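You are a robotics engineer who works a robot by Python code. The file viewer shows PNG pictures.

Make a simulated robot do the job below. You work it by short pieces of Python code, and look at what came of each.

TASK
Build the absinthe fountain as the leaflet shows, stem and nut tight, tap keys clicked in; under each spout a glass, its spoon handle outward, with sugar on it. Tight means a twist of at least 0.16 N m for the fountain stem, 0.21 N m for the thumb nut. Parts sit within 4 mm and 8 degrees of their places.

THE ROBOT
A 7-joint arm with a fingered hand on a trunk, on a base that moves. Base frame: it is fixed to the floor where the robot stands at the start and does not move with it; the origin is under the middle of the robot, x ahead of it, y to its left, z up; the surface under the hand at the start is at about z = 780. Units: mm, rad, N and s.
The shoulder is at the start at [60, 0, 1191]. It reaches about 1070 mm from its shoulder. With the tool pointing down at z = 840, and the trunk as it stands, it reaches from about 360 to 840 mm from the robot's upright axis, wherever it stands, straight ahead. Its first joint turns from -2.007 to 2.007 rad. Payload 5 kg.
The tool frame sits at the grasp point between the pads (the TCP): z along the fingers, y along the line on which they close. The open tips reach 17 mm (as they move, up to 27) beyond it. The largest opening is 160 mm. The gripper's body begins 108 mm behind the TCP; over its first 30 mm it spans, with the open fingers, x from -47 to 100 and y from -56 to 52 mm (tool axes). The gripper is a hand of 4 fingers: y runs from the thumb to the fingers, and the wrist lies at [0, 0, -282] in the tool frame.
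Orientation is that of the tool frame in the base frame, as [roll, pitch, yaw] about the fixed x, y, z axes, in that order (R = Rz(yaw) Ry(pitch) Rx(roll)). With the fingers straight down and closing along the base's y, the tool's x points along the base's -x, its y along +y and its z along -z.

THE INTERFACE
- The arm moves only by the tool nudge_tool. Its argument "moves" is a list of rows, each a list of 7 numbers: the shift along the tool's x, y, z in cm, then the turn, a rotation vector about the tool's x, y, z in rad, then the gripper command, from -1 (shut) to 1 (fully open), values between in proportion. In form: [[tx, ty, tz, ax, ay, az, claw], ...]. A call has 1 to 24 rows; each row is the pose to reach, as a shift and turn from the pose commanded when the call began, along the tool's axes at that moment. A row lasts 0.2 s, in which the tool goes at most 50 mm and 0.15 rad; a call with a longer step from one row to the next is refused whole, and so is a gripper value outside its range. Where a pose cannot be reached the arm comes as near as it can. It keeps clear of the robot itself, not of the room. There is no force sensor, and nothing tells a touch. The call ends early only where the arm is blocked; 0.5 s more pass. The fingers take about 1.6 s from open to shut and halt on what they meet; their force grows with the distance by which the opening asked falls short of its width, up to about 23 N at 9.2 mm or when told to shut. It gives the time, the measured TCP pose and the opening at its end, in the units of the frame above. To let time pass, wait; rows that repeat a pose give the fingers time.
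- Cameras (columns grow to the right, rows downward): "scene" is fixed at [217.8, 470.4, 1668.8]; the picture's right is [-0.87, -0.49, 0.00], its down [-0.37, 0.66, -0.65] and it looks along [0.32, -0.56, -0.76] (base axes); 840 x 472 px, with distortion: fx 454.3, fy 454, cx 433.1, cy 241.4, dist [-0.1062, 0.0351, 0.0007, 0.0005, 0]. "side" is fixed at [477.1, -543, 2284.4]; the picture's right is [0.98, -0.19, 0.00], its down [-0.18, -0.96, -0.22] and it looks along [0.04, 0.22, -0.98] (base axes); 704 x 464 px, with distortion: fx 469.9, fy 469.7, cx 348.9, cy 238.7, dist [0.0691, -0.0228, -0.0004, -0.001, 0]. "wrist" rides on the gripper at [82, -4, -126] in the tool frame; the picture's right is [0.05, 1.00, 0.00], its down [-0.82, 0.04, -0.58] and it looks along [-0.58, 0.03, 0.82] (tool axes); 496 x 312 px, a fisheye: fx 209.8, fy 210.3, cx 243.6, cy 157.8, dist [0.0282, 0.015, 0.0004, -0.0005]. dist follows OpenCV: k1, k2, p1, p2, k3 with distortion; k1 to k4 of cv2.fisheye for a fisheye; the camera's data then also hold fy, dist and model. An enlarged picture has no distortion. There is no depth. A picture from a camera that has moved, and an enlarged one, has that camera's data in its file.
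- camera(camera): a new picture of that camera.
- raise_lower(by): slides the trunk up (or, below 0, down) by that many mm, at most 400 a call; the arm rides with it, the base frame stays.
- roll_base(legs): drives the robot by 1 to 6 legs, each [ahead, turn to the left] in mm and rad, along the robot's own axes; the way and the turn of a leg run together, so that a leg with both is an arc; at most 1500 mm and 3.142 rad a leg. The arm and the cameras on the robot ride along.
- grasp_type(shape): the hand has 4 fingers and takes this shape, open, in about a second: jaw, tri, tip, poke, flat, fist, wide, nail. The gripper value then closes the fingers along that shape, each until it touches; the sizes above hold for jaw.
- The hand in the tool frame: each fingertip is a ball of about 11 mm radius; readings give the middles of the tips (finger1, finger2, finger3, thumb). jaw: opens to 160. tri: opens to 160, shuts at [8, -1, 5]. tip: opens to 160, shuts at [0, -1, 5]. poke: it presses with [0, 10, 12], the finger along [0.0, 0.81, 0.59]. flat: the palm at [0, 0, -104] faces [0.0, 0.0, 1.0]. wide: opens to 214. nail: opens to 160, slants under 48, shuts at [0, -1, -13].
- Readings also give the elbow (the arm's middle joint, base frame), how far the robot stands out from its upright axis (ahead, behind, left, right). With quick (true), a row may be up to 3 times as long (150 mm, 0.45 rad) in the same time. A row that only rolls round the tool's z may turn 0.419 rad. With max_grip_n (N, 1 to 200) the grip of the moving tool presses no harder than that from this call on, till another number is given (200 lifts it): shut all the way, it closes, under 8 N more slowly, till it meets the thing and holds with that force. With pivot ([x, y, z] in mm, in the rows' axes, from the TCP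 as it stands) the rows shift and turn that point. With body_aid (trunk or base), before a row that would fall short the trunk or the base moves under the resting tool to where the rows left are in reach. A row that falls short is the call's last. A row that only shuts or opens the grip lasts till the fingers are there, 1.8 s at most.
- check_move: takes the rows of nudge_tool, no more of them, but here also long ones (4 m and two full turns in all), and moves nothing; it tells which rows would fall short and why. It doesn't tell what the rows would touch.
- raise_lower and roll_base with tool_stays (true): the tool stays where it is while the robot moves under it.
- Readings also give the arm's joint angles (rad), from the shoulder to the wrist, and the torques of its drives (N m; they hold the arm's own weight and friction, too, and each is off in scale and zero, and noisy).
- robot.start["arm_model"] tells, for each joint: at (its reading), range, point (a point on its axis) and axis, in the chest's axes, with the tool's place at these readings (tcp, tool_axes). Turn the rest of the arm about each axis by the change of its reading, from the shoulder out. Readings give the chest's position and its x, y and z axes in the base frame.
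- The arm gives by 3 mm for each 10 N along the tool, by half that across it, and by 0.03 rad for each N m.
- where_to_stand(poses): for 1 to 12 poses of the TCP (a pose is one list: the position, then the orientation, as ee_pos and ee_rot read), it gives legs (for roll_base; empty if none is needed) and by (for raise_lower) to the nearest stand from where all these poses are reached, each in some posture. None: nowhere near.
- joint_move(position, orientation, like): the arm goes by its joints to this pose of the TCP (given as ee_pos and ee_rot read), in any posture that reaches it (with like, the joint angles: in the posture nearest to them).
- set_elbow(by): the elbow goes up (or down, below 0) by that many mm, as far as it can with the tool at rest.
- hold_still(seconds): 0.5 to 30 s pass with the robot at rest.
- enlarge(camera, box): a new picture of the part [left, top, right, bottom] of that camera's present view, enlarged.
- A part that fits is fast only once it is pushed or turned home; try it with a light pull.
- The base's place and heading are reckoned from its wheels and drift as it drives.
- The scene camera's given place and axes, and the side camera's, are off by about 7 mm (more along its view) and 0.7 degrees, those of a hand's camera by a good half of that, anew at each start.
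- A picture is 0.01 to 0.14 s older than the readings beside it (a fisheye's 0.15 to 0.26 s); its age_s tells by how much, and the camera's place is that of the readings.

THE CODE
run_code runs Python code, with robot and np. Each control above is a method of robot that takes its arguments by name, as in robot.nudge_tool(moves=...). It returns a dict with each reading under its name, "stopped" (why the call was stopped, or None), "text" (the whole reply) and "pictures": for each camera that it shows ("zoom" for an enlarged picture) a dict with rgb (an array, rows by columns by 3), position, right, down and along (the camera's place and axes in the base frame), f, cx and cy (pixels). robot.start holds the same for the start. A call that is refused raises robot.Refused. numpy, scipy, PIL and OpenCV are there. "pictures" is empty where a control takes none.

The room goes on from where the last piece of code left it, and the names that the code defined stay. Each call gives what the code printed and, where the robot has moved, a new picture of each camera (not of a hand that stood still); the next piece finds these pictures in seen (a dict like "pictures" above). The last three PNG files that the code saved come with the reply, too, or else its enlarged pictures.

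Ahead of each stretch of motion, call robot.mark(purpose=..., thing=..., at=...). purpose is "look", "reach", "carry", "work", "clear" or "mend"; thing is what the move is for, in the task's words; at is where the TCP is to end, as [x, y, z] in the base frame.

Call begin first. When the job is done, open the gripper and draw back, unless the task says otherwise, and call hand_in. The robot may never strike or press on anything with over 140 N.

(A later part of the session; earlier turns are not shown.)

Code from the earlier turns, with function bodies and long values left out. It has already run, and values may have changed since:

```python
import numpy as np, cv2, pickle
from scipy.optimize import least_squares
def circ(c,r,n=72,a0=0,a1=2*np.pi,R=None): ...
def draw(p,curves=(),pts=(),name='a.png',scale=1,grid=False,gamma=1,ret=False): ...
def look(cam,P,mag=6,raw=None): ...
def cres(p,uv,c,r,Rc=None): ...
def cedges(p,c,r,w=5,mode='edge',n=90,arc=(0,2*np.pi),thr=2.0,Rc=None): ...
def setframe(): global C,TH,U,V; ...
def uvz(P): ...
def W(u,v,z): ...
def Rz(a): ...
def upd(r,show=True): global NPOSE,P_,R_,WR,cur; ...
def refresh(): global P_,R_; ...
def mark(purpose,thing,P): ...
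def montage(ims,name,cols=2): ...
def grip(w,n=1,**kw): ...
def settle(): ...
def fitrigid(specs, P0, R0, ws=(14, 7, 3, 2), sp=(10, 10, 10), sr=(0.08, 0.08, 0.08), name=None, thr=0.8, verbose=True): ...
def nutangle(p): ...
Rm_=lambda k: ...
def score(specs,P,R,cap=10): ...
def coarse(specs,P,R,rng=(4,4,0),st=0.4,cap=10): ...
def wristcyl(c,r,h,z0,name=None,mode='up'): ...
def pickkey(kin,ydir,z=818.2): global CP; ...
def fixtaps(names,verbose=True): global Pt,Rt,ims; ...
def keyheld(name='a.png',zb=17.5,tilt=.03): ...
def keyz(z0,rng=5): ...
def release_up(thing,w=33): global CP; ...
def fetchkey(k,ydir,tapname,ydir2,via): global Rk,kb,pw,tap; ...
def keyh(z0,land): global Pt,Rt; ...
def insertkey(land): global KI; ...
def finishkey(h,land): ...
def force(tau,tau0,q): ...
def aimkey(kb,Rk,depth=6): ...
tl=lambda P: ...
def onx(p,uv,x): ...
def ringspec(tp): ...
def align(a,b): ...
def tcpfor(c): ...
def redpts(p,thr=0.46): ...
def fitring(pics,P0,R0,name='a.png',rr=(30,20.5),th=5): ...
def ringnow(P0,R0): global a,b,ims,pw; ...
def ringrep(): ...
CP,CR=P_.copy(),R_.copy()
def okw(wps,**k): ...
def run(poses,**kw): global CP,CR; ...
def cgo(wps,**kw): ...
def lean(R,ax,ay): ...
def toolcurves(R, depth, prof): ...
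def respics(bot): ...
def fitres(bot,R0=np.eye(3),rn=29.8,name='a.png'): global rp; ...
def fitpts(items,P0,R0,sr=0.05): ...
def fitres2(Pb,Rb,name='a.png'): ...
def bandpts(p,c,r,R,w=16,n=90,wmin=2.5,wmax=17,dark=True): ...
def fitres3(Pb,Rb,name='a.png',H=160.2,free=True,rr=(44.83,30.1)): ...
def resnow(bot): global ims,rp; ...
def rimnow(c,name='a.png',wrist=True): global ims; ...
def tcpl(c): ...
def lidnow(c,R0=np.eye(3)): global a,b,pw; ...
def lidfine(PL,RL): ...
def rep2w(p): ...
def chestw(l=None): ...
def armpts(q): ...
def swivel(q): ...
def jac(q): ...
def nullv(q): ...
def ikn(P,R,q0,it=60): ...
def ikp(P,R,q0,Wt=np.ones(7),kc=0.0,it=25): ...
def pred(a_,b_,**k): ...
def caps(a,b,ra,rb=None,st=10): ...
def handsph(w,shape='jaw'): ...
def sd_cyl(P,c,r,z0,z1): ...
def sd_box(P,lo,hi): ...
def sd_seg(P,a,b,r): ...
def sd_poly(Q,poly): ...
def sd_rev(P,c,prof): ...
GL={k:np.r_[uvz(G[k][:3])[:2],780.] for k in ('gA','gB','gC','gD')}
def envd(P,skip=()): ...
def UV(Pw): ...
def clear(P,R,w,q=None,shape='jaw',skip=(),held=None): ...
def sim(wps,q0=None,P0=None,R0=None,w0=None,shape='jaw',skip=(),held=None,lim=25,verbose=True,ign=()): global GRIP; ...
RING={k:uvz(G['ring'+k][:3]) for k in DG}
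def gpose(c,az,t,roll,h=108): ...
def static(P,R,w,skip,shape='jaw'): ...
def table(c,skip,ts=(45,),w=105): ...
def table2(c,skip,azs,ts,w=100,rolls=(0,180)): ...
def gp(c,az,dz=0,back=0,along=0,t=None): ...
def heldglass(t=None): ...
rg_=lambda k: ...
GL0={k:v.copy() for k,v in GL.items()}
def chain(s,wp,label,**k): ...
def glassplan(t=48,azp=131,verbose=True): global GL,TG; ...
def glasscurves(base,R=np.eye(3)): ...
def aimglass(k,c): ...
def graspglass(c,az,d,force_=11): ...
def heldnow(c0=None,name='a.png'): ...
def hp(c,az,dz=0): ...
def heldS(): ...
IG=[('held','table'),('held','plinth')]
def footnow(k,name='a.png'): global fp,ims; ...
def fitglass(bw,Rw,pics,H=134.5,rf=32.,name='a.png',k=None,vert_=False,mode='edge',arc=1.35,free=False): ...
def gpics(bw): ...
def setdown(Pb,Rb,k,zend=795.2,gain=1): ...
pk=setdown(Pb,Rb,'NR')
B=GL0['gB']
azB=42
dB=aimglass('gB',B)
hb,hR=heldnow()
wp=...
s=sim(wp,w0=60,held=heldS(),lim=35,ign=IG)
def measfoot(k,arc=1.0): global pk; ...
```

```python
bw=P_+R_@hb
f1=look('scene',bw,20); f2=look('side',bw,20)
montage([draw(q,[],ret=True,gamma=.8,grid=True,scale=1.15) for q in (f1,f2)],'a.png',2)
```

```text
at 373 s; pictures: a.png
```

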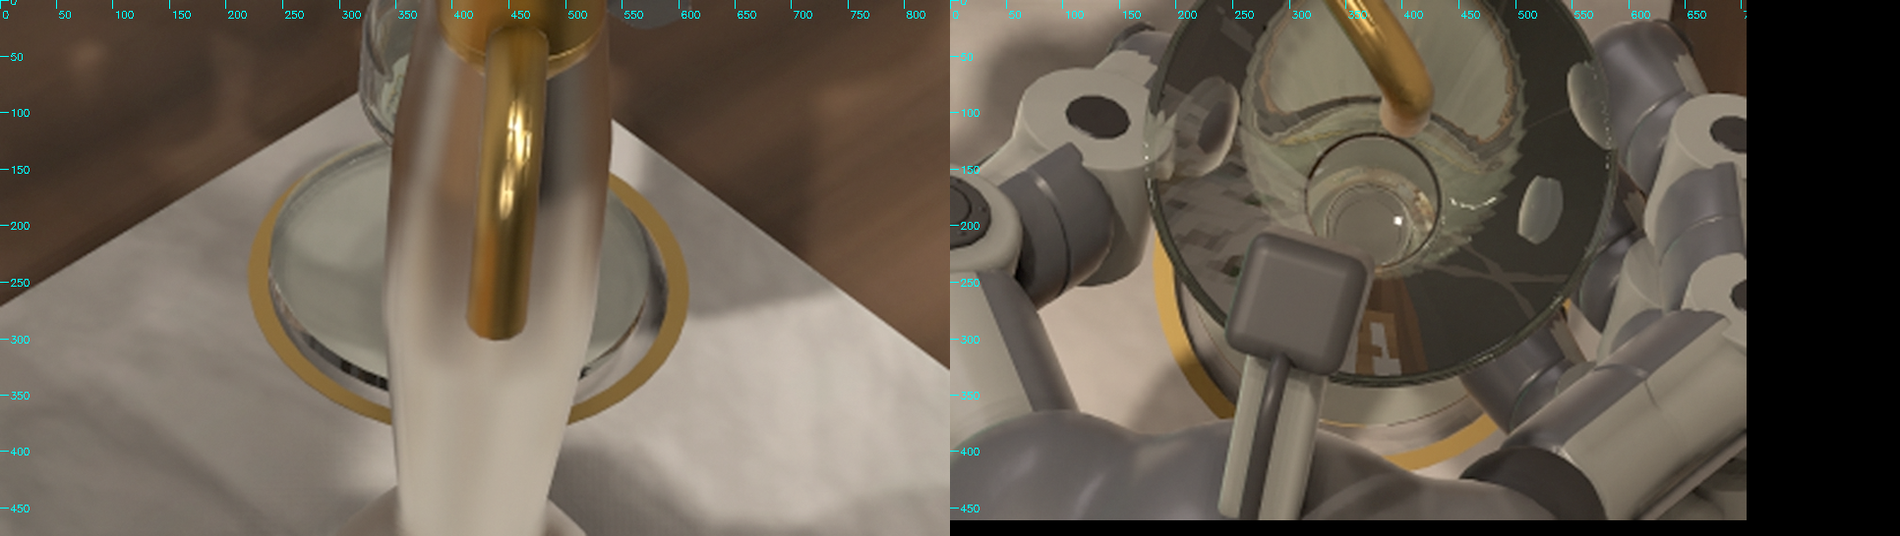

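```python
sc=lambda L,o=0:(np.array(L,float)-[o,0])/1.15
it=[(f1,(0,0,2.4),32.2,sc([(271,247),(320,352),(385,380),(330,163),(652,270),(590,365)])),
    (f2,(0,0,2.4),32.2,sc([(1330,417),(1390,427),(1450,414),(1478,398),(1218,368)],950)),
    (f2,(0,0,135),38,sc([(1149,175),(1180,288),(1380,383),(1500,349),(1590,258),(1613,150)],950))]
Pb,Rb=fitpts(it,bw,np.eye(3)); print(uvz(Pb).round(2),(Rz(-TH)@Rb[:,2]).round(3))
montage([draw(q,[circ(Pb+Rb@[0,0,2.4],32.2,90,R=Rb),circ(Pb+Rb@[0,0,135],38,90,R=Rb)],ret=True,gamma=.8,scale=1.15) for q in (f1,f2)],'a.png',2)
```

```text
res [  1.5  -2.1   4.1   3.2   1.4   6.2   5.3   1.   -1.   -0.7 -13.4   4.9  -6.    0.3   1.   -1.6   1.6   0.1  -0.7]
[ 78.52 -74.7  804.39] [-0.03  -0.015  0.999]
at 373 s; pictures: a.png
```

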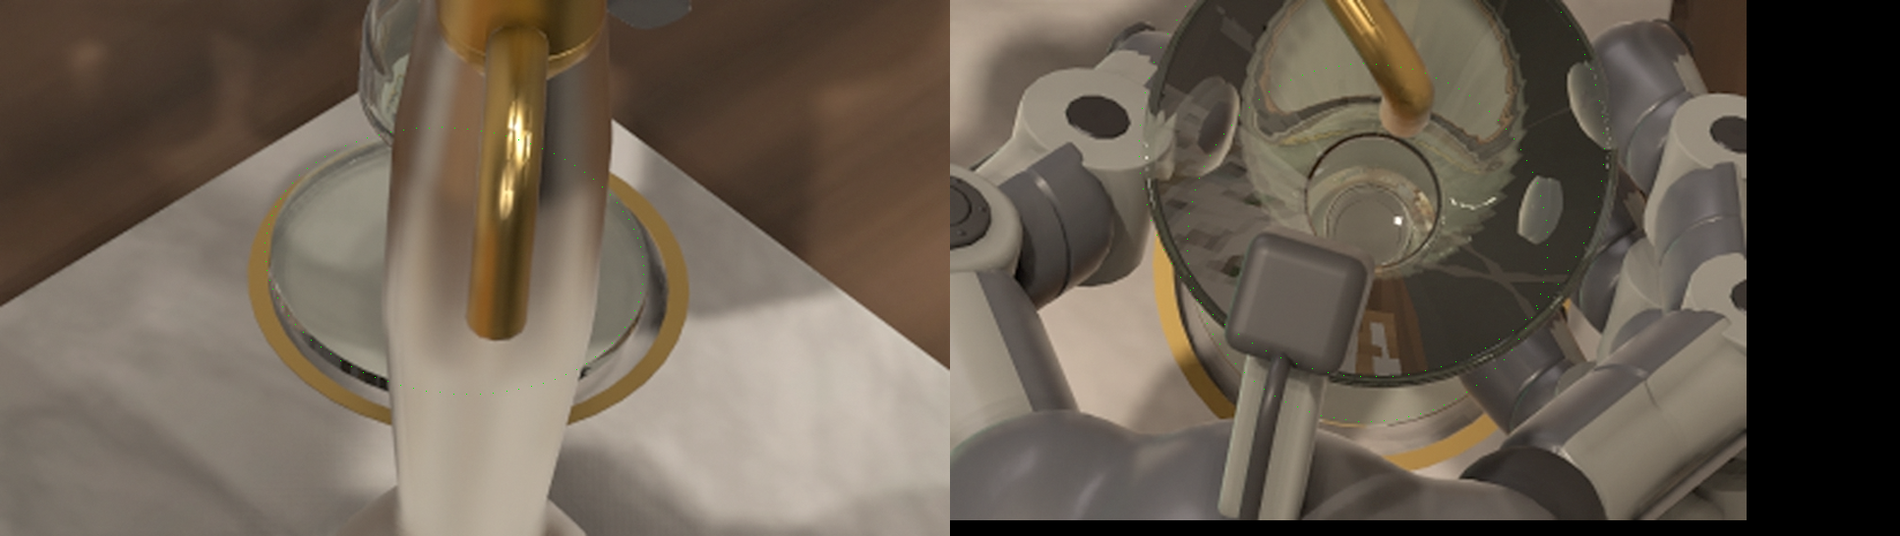

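```python
def refineglass(Pb,Rb,f1,f2,extra=()):
    sp=[(f1,(0,0,2.4),32.2,'down',(-110,110)),(f2,(0,0,2.4),32.2,'dark',(-75,75)),(f2,(0,0,135),38.7,'up')]+list(extra)
    P,R=fitrigid(sp,Pb,Rb,ws=(6,4,3),sp=(3,3,1.5),sr=(.03,.03,.03),thr=.5); print(uvz(P).round(2),(Rz(-TH)@R[:,2]).round(3))
    montage([draw(q,[circ(P+R@[0,0,2.4],32.2,90,R=R),circ(P+R@[0,0,135],38.7,90,R=R)],ret=True,gamma=.8,scale=1.15) for q in (f1,f2)],'a.png',2); return P,R
Pb,Rb=refineglass(Pb,Rb,f1,f2)
```

```text
inliers sc:27/33 si:22/27 si:11/24
[ 78.29 -75.67 804.24] [-0.025 -0.007  1.   ]
at 373 s; pictures: a.png
```

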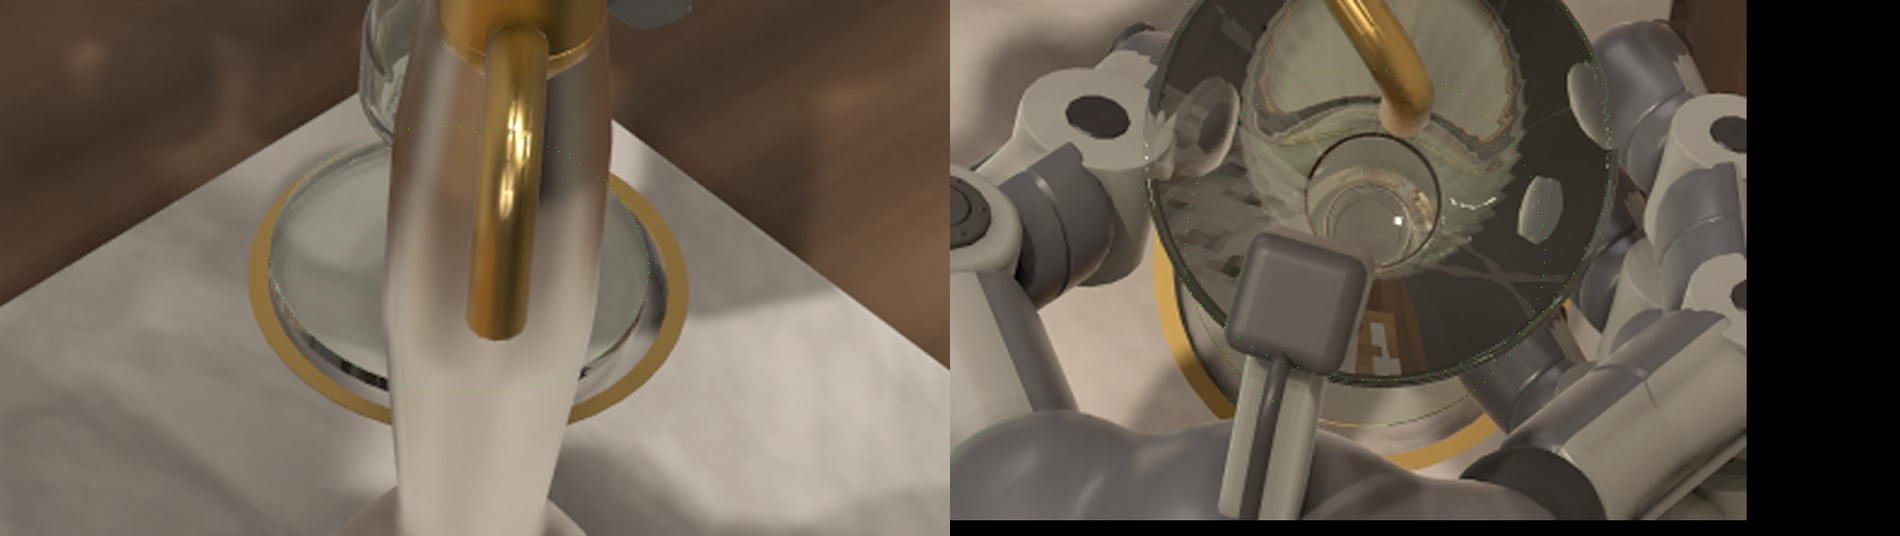

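```python
pk=setdown(Pb+0.9*U,Rb,'FR')
bw=W(*RING['FR'][:2],796.3); f1=look('scene',bw,20); f2=look('side',bw,20)
Pb,Rb=refineglass(bw,np.eye(3),f1,f2)
```

```text
t 373.8 stop None uvz [ 79.1 -82.3 902.5] ori z=[ 0.07   0.722 -0.688] ydir=-6.2 yz=-0.012 w 48.9 
  q [1.019, 1.354, 1.159, 1.756, -0.803, 1.152, -0.368] tau [-2.53, -22.65, 11.94, -4.09, 1.49, 0.41, -0.13]
  cmd [ 79.9 -82.2 904.4] err [-0.7 -0.2 -1.9] [ 0.002 -0.002 -0.003] rows 5 tips [0.4, 35.3, 6.1] [-0.8, -38.5, 4.4]
F [ 0.5 -0.3 -0.1]
  inliers sc:23/31 si:11/23 si:16/29
[ 78.1  -78.41 796.29] [ 0.005 -0.011  1.   ]
at 374 s; pictures: scene, wrist, side, b.png, a.png
```

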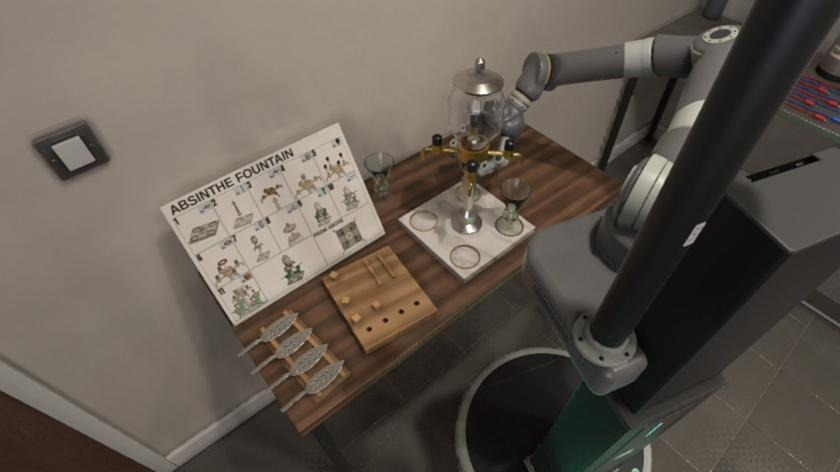

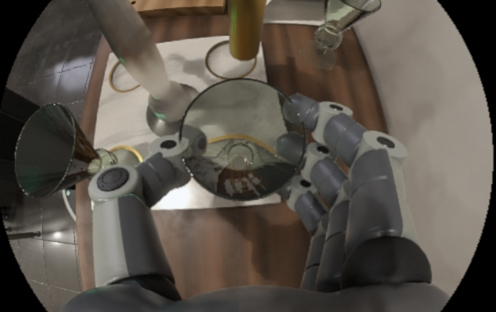

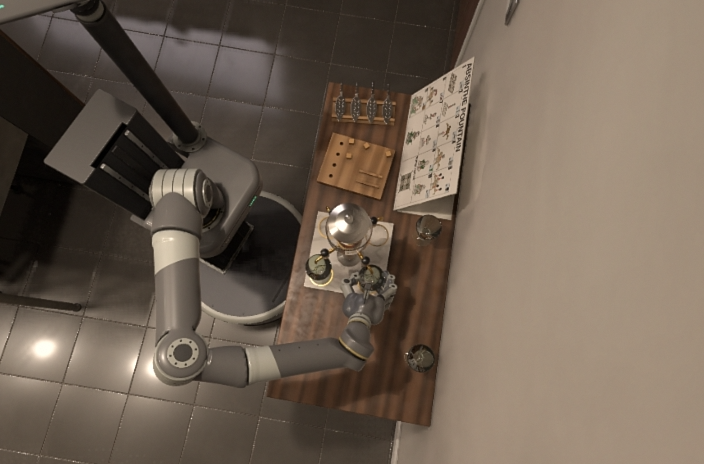

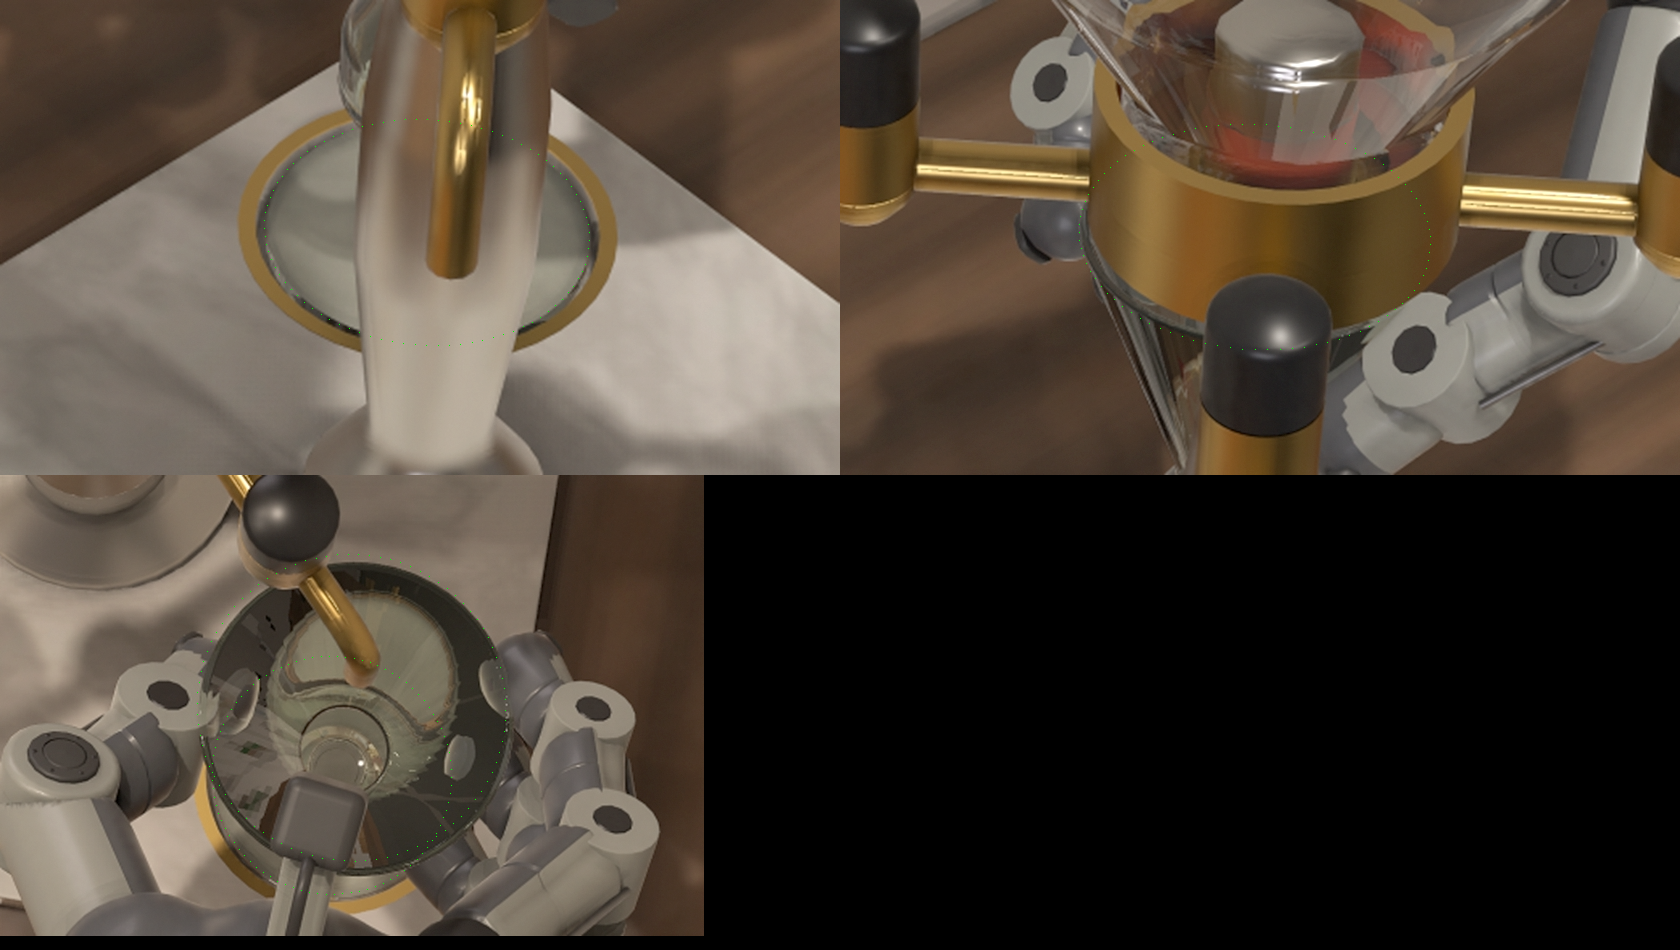

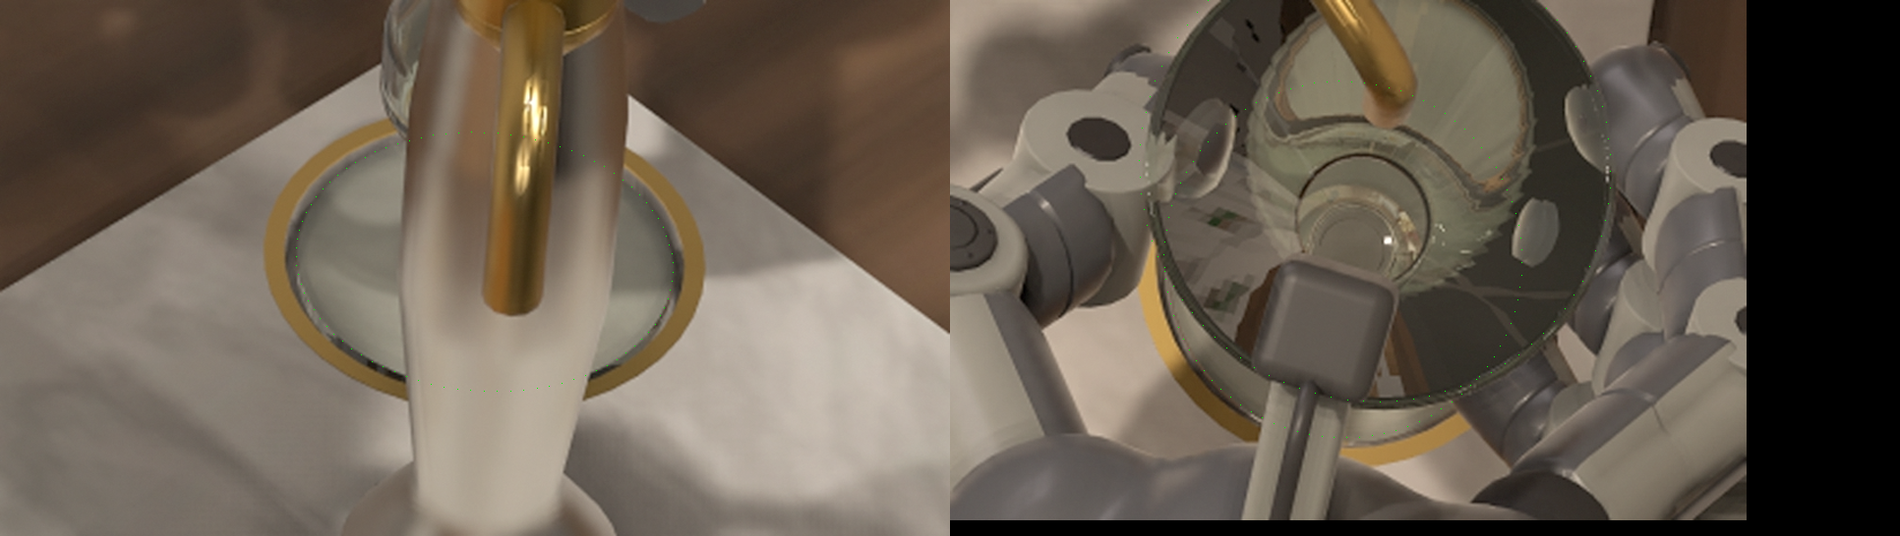

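```python
GL['FR']=rg_('FR'); A_=GL0['gA']; TG=50; azA=82
wp=[(CP-CR[:,2]*80,None,102,22),(*gp(np.r_[170,-175,830],82,30),104),(*gp(np.r_[215,-60,815],82,20),104),(*gp(A_,azA,0,0,55),104,25)]
s=sim(wp,w0=98,lim=30); assert s['minc']>7 and s['err']<1
mark('clear','glass',CP-CR[:,2]*80)
grip(100,max_grip_n=200)
mark('reach','glass',gp(A_,azA)[0])
cgo(wp,alpha=.4); settle()
dA=aimglass('gA',A_)
L=[]
for k in ('NR','FR'):
    bw=W(*RING[k][:2],796.3); L+=[draw(q,[circ(bw+[0,0,2.4],32.2,90),circ(bw+[0,0,135],38,90)],ret=True,gamma=.8) for q in (look('scene',bw,14),look('side',bw+[0,0,100],12))]
montage(L,'b.png',2)
```

```text
rows 17 ikerr 0.3 margin 0.81 q [ 0.63  1.43  1.21  1.49 -0.73  1.04 -0.16] sw 69 [(11, 0, 'thumb/FR'), (13, 1, 'f30/FR'), (18, 1, 'f0/FR'), (26, 0, 'cam/tapFR'), (26, 16, 'f0/gA'), (26, 16, 'thumb/gA'), (27, 16, 'f30/gA'), (28, 16, 'f30/wall')]
t 376.0 stop None uvz [ 79.3 -82.5 902.4] ori z=[ 0.07   0.722 -0.688] ydir=-6.2 yz=-0.012 w 99.1 
  q [1.019, 1.354, 1.159, 1.756, -0.803, 1.152, -0.368] tau [-2.08, -22.3, 11.0, -2.86, 1.03, 0.31, -0.22]
  cmd [ 79.9 -82.2 904.4] err [-0.6 -0.3 -2. ] [ 0.002 -0.002 -0.003] rows 1 tips [0.3, 60.3, 5.8] [0.1, -62.7, 4.0]
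t 379.6 stop None uvz [220.5  57.5 922.2] ori z=[ 0.104  0.76  -0.642] ydir=-7.9 yz=-0.002 w 102.4 
  q [0.627, 1.447, 1.222, 1.489, -0.756, 1.047, -0.155] tau [-1.41, -25.55, 12.31, -3.49, 1.03, 0.02, -0.17]
  cmd [220.   56.5 922.6] err [ 0.5  1.  -0.4] [0.002 0.002 0.001] rows 17 tips [0.0, 62.1, 6.6] [0.1, -64.3, 4.9]
offset uvz [-1.6  0.1  0.1] r 38.0 56 0.91
at 380 s; pictures: scene, wrist, side, a.png, b.png
```

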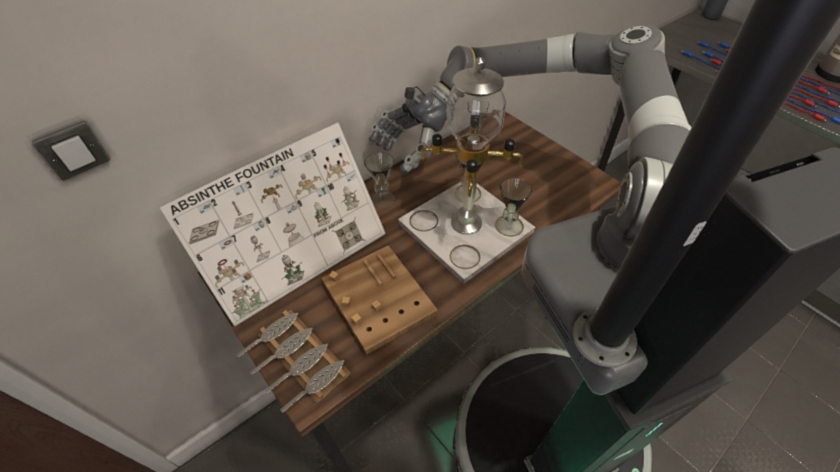

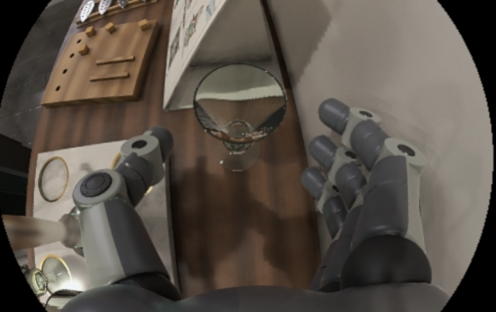

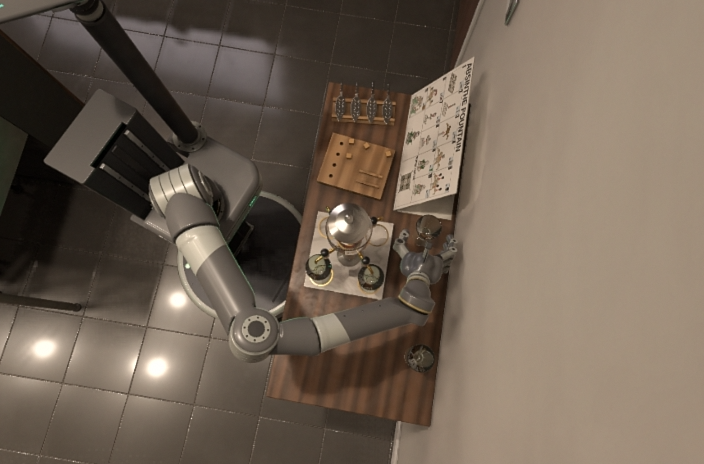

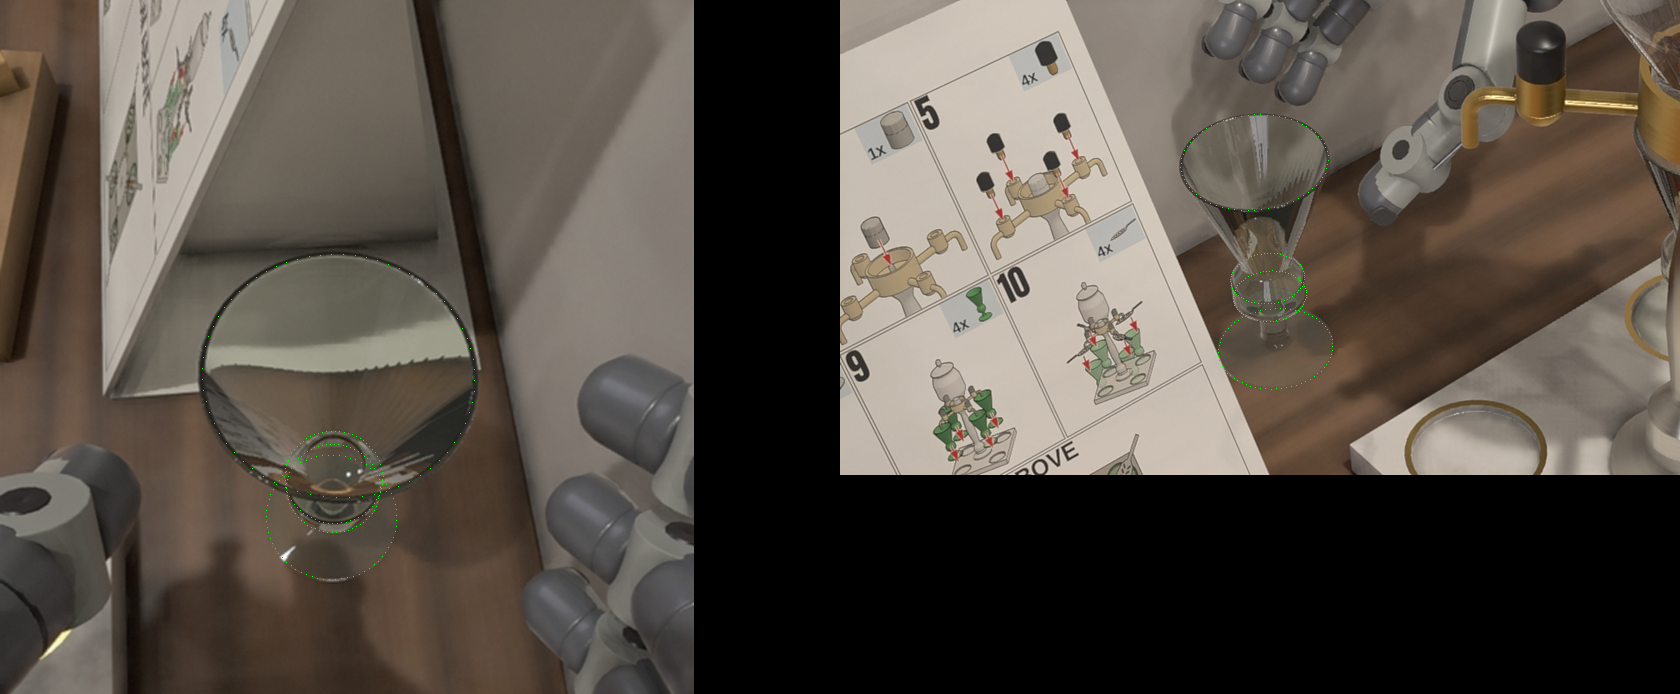

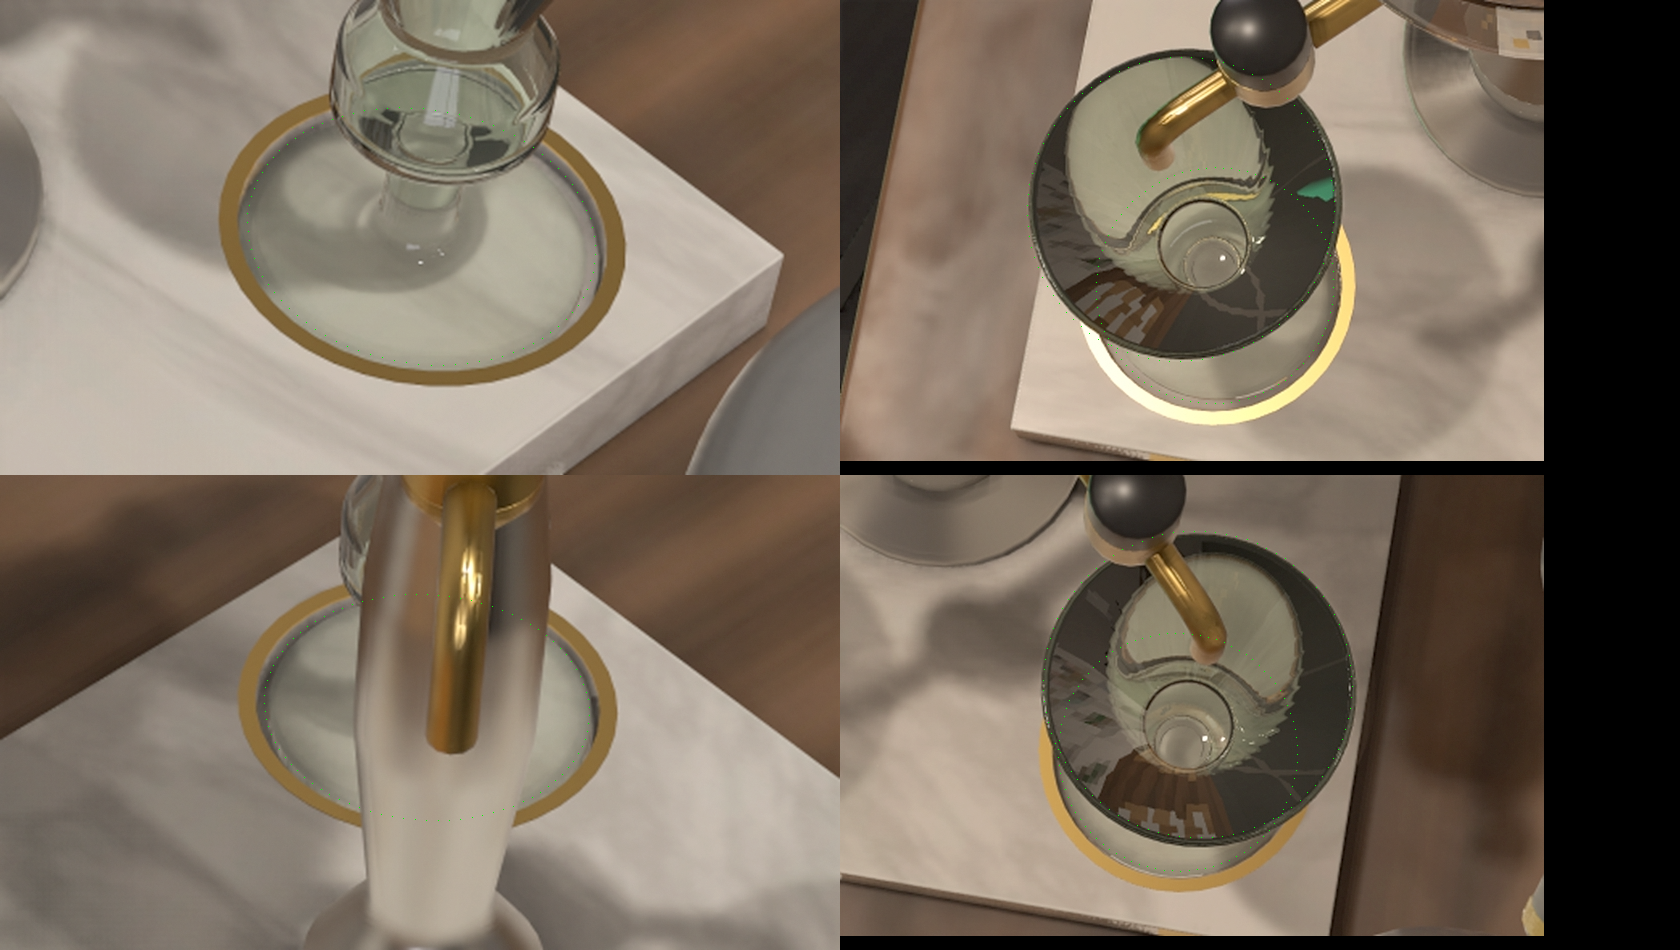

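```python
def rimfit(k,z=929.5,extra=(),name=None):
    c=W(*RING[k][:2],z); ps=[look('scene',c,12),look('side',c,12)]+list(extra)
    for w in (12,6):
        E=[(p,cedges(p,c,38.7,w,'up',60,(0,2*np.pi),.5,np.eye(3))) for p in ps]; E2=[(p,bandpts(p,c,38,np.eye(3),w=w,wmin=1,wmax=12)) for p in ps]
        s=least_squares(lambda x:np.concatenate([cres(p,uv,c+x[:3],38.7,np.eye(3)) for p,uv in E if len(uv)]+[cres(p,uv,c+x[:3],38,np.eye(3)) for p,uv in E2 if len(uv)]),np.zeros(3),loss='cauchy',f_scale=w/6); c=c+s.x
    print(k,'rim',uvz(c).round(2),(abs(s.fun)<1).mean().round(2))
    if name: montage([draw(p,[circ(c,38.7,100)],ret=True,gamma=.7) for p in ps],name,2)
    return c
RIMS={}; RIMS['NR']=rimfit('NR',name='b.png')
graspglass(A_,azA,dA*.7)
mark('carry','glass',gp(rg_('FL'),131)[0])
cgo([(CP+[0,0,36],None,None,12)]); settle(); print(cur['fingertips'])
hb,hR=heldnow()
```

```text
NR rim [-77.51 -76.72 929.38] 0.6
t 382.0 stop None uvz [226.9  97.7 884.9] ori z=[ 0.106  0.76  -0.641] ydir=-8.0 yz=-0.002 w 89.7 
  q [0.553, 1.496, 1.187, 1.475, -0.75, 0.955, -0.119] tau [-1.15, -26.55, 11.58, -2.5, 0.98, -0.03, -0.1]
  cmd [225.7  98.2 887.2] err [ 1.1 -0.5 -2.3] [ 0.003  0.001 -0.   ] rows 7 tips [0.6, 54.5, 6.5] [-0.5, -57.5, 4.6]
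t 383.5 stop None uvz [226.9  97.5 884.6] ori z=[ 0.104  0.759 -0.643] ydir=-7.9 yz=-0.002 w 49.9 
  q [0.553, 1.496, 1.185, 1.475, -0.75, 0.955, -0.117] tau [-1.63, -25.93, 12.8, -2.65, 1.17, -0.14, -0.11]
  cmd [226.2  98.  886.3] err [ 0.7 -0.5 -1.7] [-0.     0.002  0.002] rows 1 tips [-0.1, 34.0, 6.0] [0.2, -37.4, 3.6]
[[29.8, 36.5, 6.1], [-0.1, 34.0, 6.0], [-29.8, 29.5, 4.2], [0.2, -37.4, 3.6]]
t 385.0 stop None uvz [226.   97.3 921.7] ori z=[ 0.105  0.759 -0.643] ydir=-8.0 yz=-0.002 w 49.6 
  q [0.565, 1.435, 1.21, 1.504, -0.726, 0.972, -0.093] tau [-2.6, -25.82, 13.8, -4.37, 1.44, 0.11, -0.13]
  cmd [226.2  98.  922.3] err [-0.2 -0.6 -0.6] [-0.001  0.001  0.001] rows 6 tips [-0.1, 34.0, 6.0] [0.2, -37.4, 3.6]
[[29.8, 36.5, 6.1], [-0.1, 34.0, 6.0], [-29.8, 29.5, 4.2], [0.2, -37.4, 3.6]]
rim(tool) [ 24.3  -0.7 -16.3] base [224.8 105.9 816.3] axis [ 0.006 -0.038  0.999] 55 0.96
at 386 s; pictures: scene, wrist, side, b.png, a.png
```

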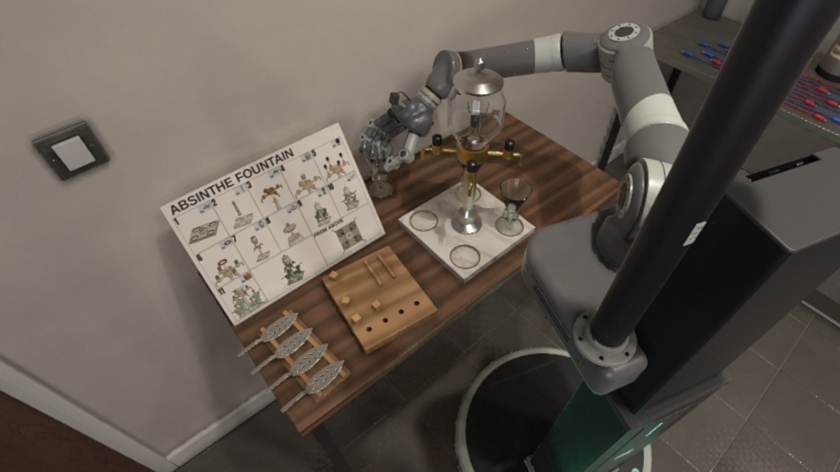

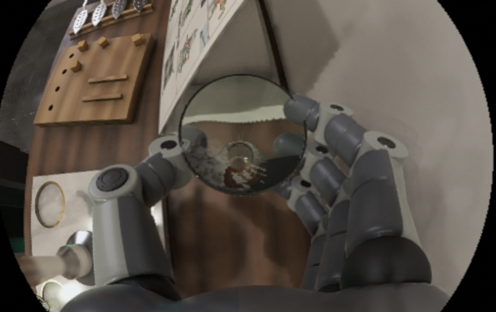

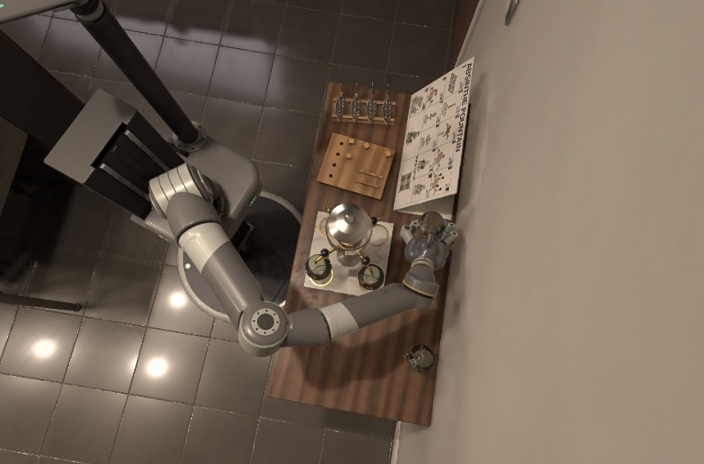

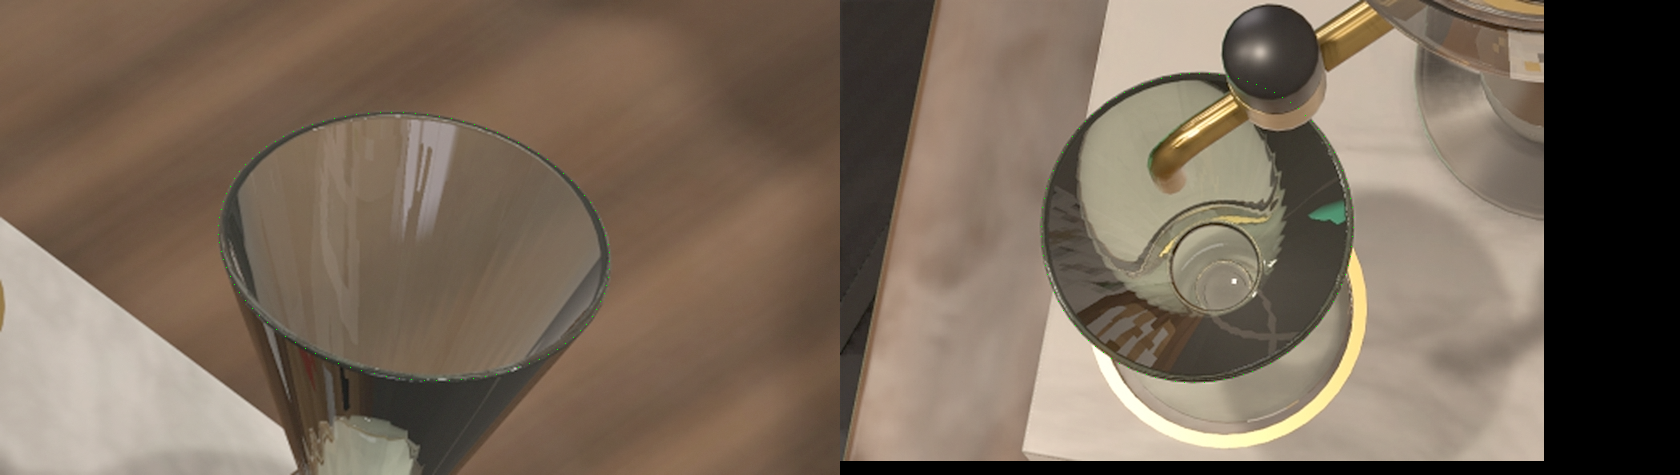

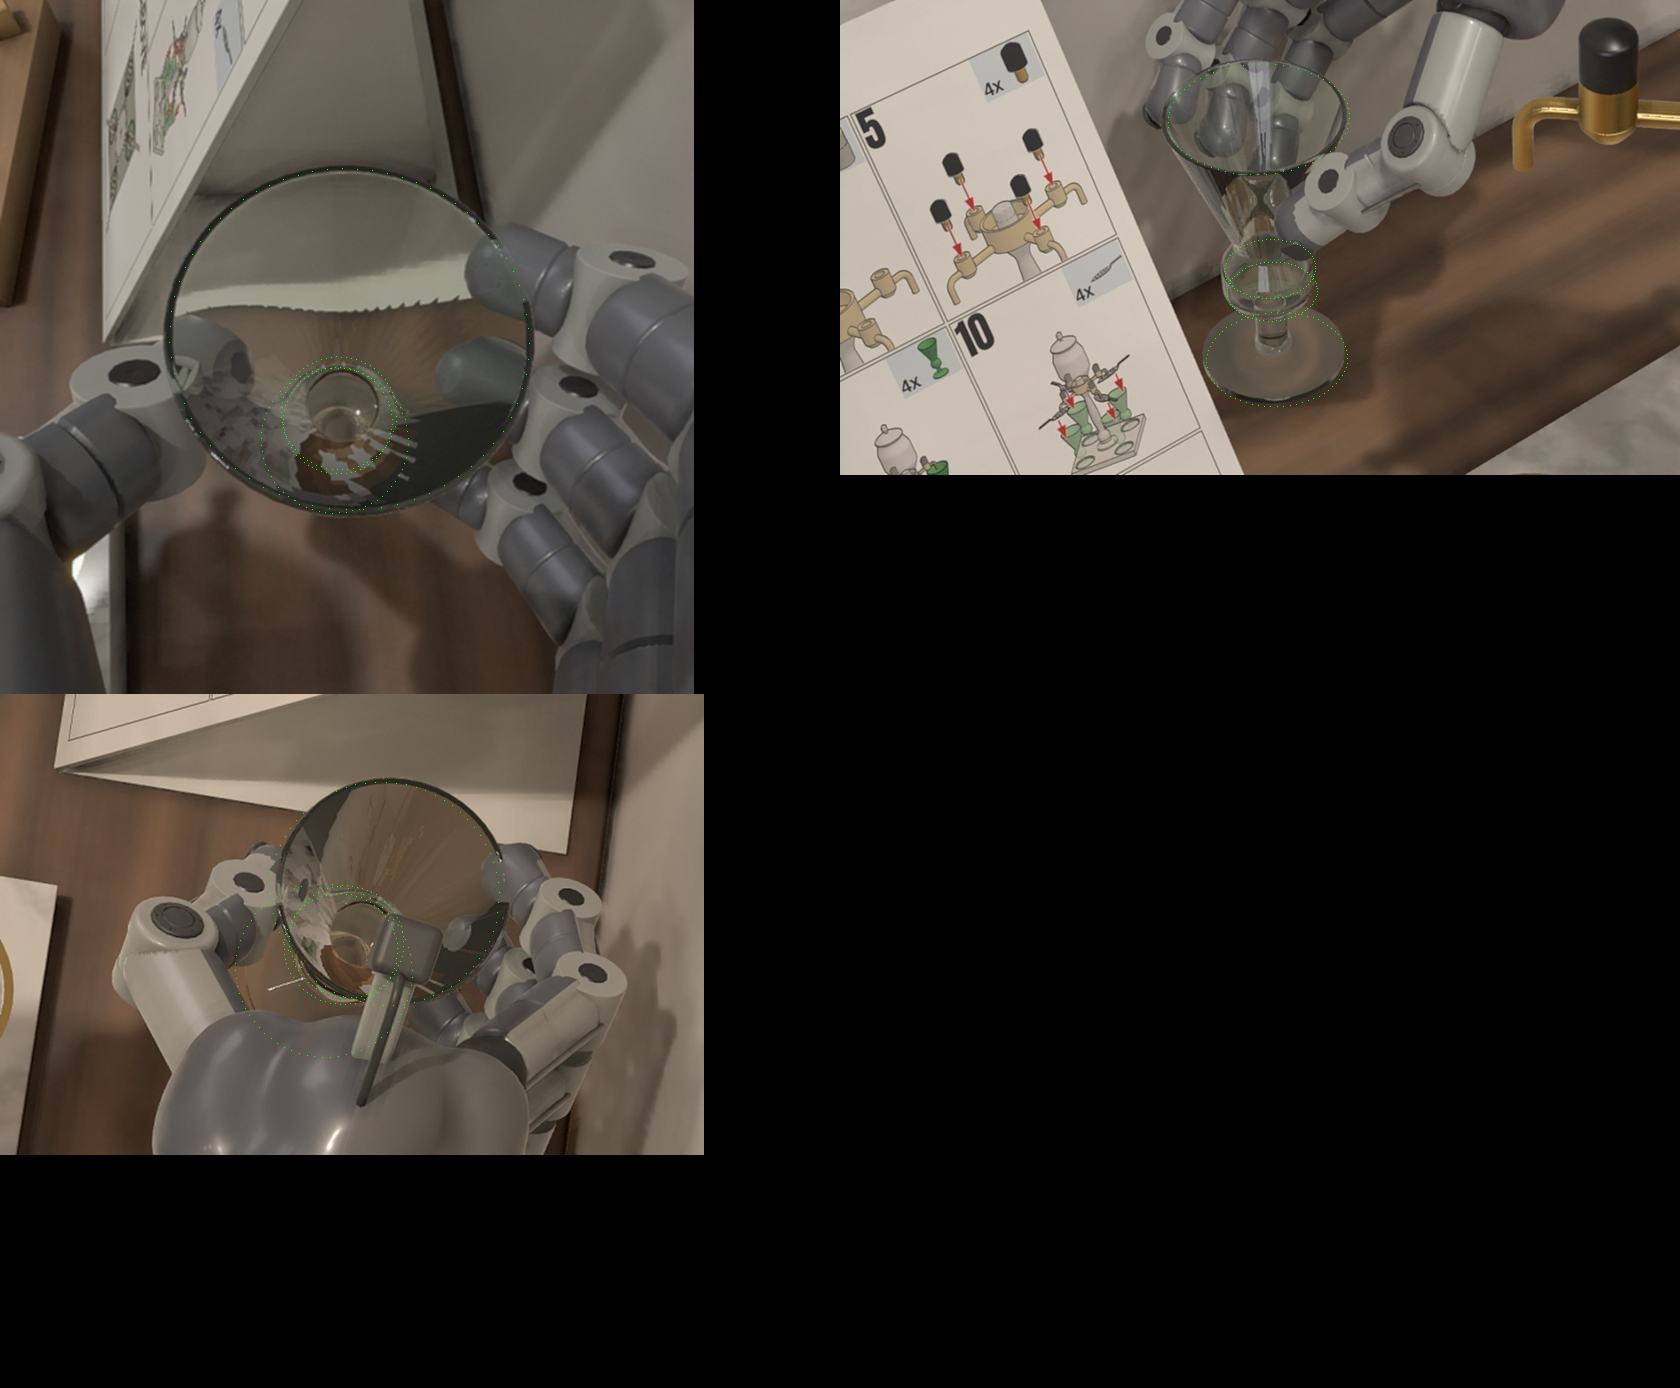

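```python
GL.pop('gA',None)
def wpFL(azp): return [(*hp((165,85,796.5),100,22),None,25),(*hp((110,72,796.5),azp-8,16),None,25),(*hp(rg_('FL'),azp,13),None,15),(*hp(rg_('FL'),azp,9),None,6)]
for azp in (128,131,134,137):
    s=sim(wpFL(azp)+[(*hp(rg_('FL'),azp,-2.5),None,6)],w0=60,held=heldS(),lim=30,ign=IG)
```

```text
rows 12 ikerr 0.1 margin 1.06 q [ 0.48  1.41  1.13  1.46 -0.98  1.63 -0.87] sw 65 [(13, 10, 'cam/tapFL'), (19, 11, 'palm/FR'), (22, 11, 'thumb/FR'), (23, 9, 'thumb/stem'), (29, 0, 'f30/wall')]
rows 13 ikerr 0.3 margin 1.06 q [ 0.45  1.41  1.12  1.43 -1.    1.68 -0.93] sw 64 [(14, 11, 'cam/tapFL'), (22, 12, 'thumb/FR'), (23, 12, 'palm/FR'), (27, 10, 'thumb/stem'), (28, 0, 'f30/wall')]
rows 13 ikerr 0.1 margin 1.06 q [ 0.42  1.41  1.11  1.4  -1.02  1.73 -0.99] sw 64 [(16, 11, 'cam/tapFL'), (22, 12, 'thumb/FR'), (27, 12, 'palm/FR'), (28, 0, 'f30/wall')]
rows 14 ikerr 0.3 margin 1.06 q [ 0.38  1.41  1.1   1.37 -1.05  1.78 -1.05] sw 63 [(17, 12, 'cam/tapFL'), (21, 7, 'wrist/wall'), (22, 13, 'thumb/FR'), (28, 0, 'f30/wall')]
at 386 s; pictures: none, as the robot has not moved
```

```python
cgo(wpFL(133),alpha=.2); settle(); print(swivel(np.array(cur['joint angles'])))
Pb,Rb=measfoot('FL',1.1)
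```

```text
t 388.0 stop None uvz [ 81.6  75.8 911.2] ori z=[-0.496  0.545 -0.676] ydir=42.8 yz=0.010 w 49.6 
  q [0.436, 1.391, 1.133, 1.426, -1.014, 1.721, -0.953] tau [-1.75, -27.46, 10.85, -4.93, 1.71, 1.38, -0.11]
  cmd [ 81.9  75.9 911.1] err [-0.2 -0.1  0.1] [-0.005 -0.005 -0.003] rows 11 tips [-0.1, 34.0, 6.0] [0.2, -37.4, 3.6]
64.13774887376782
by reading [ 78.6  78.  805.5]
base [ 79.48  81.24 807.32] axis [-0.002 -0.019  1.   ] H 132.6 rf 32.2 [24, 31] 47 inl 0.87 foot inl 0.94
at 389 s; pictures: scene, wrist, side, a.png
```

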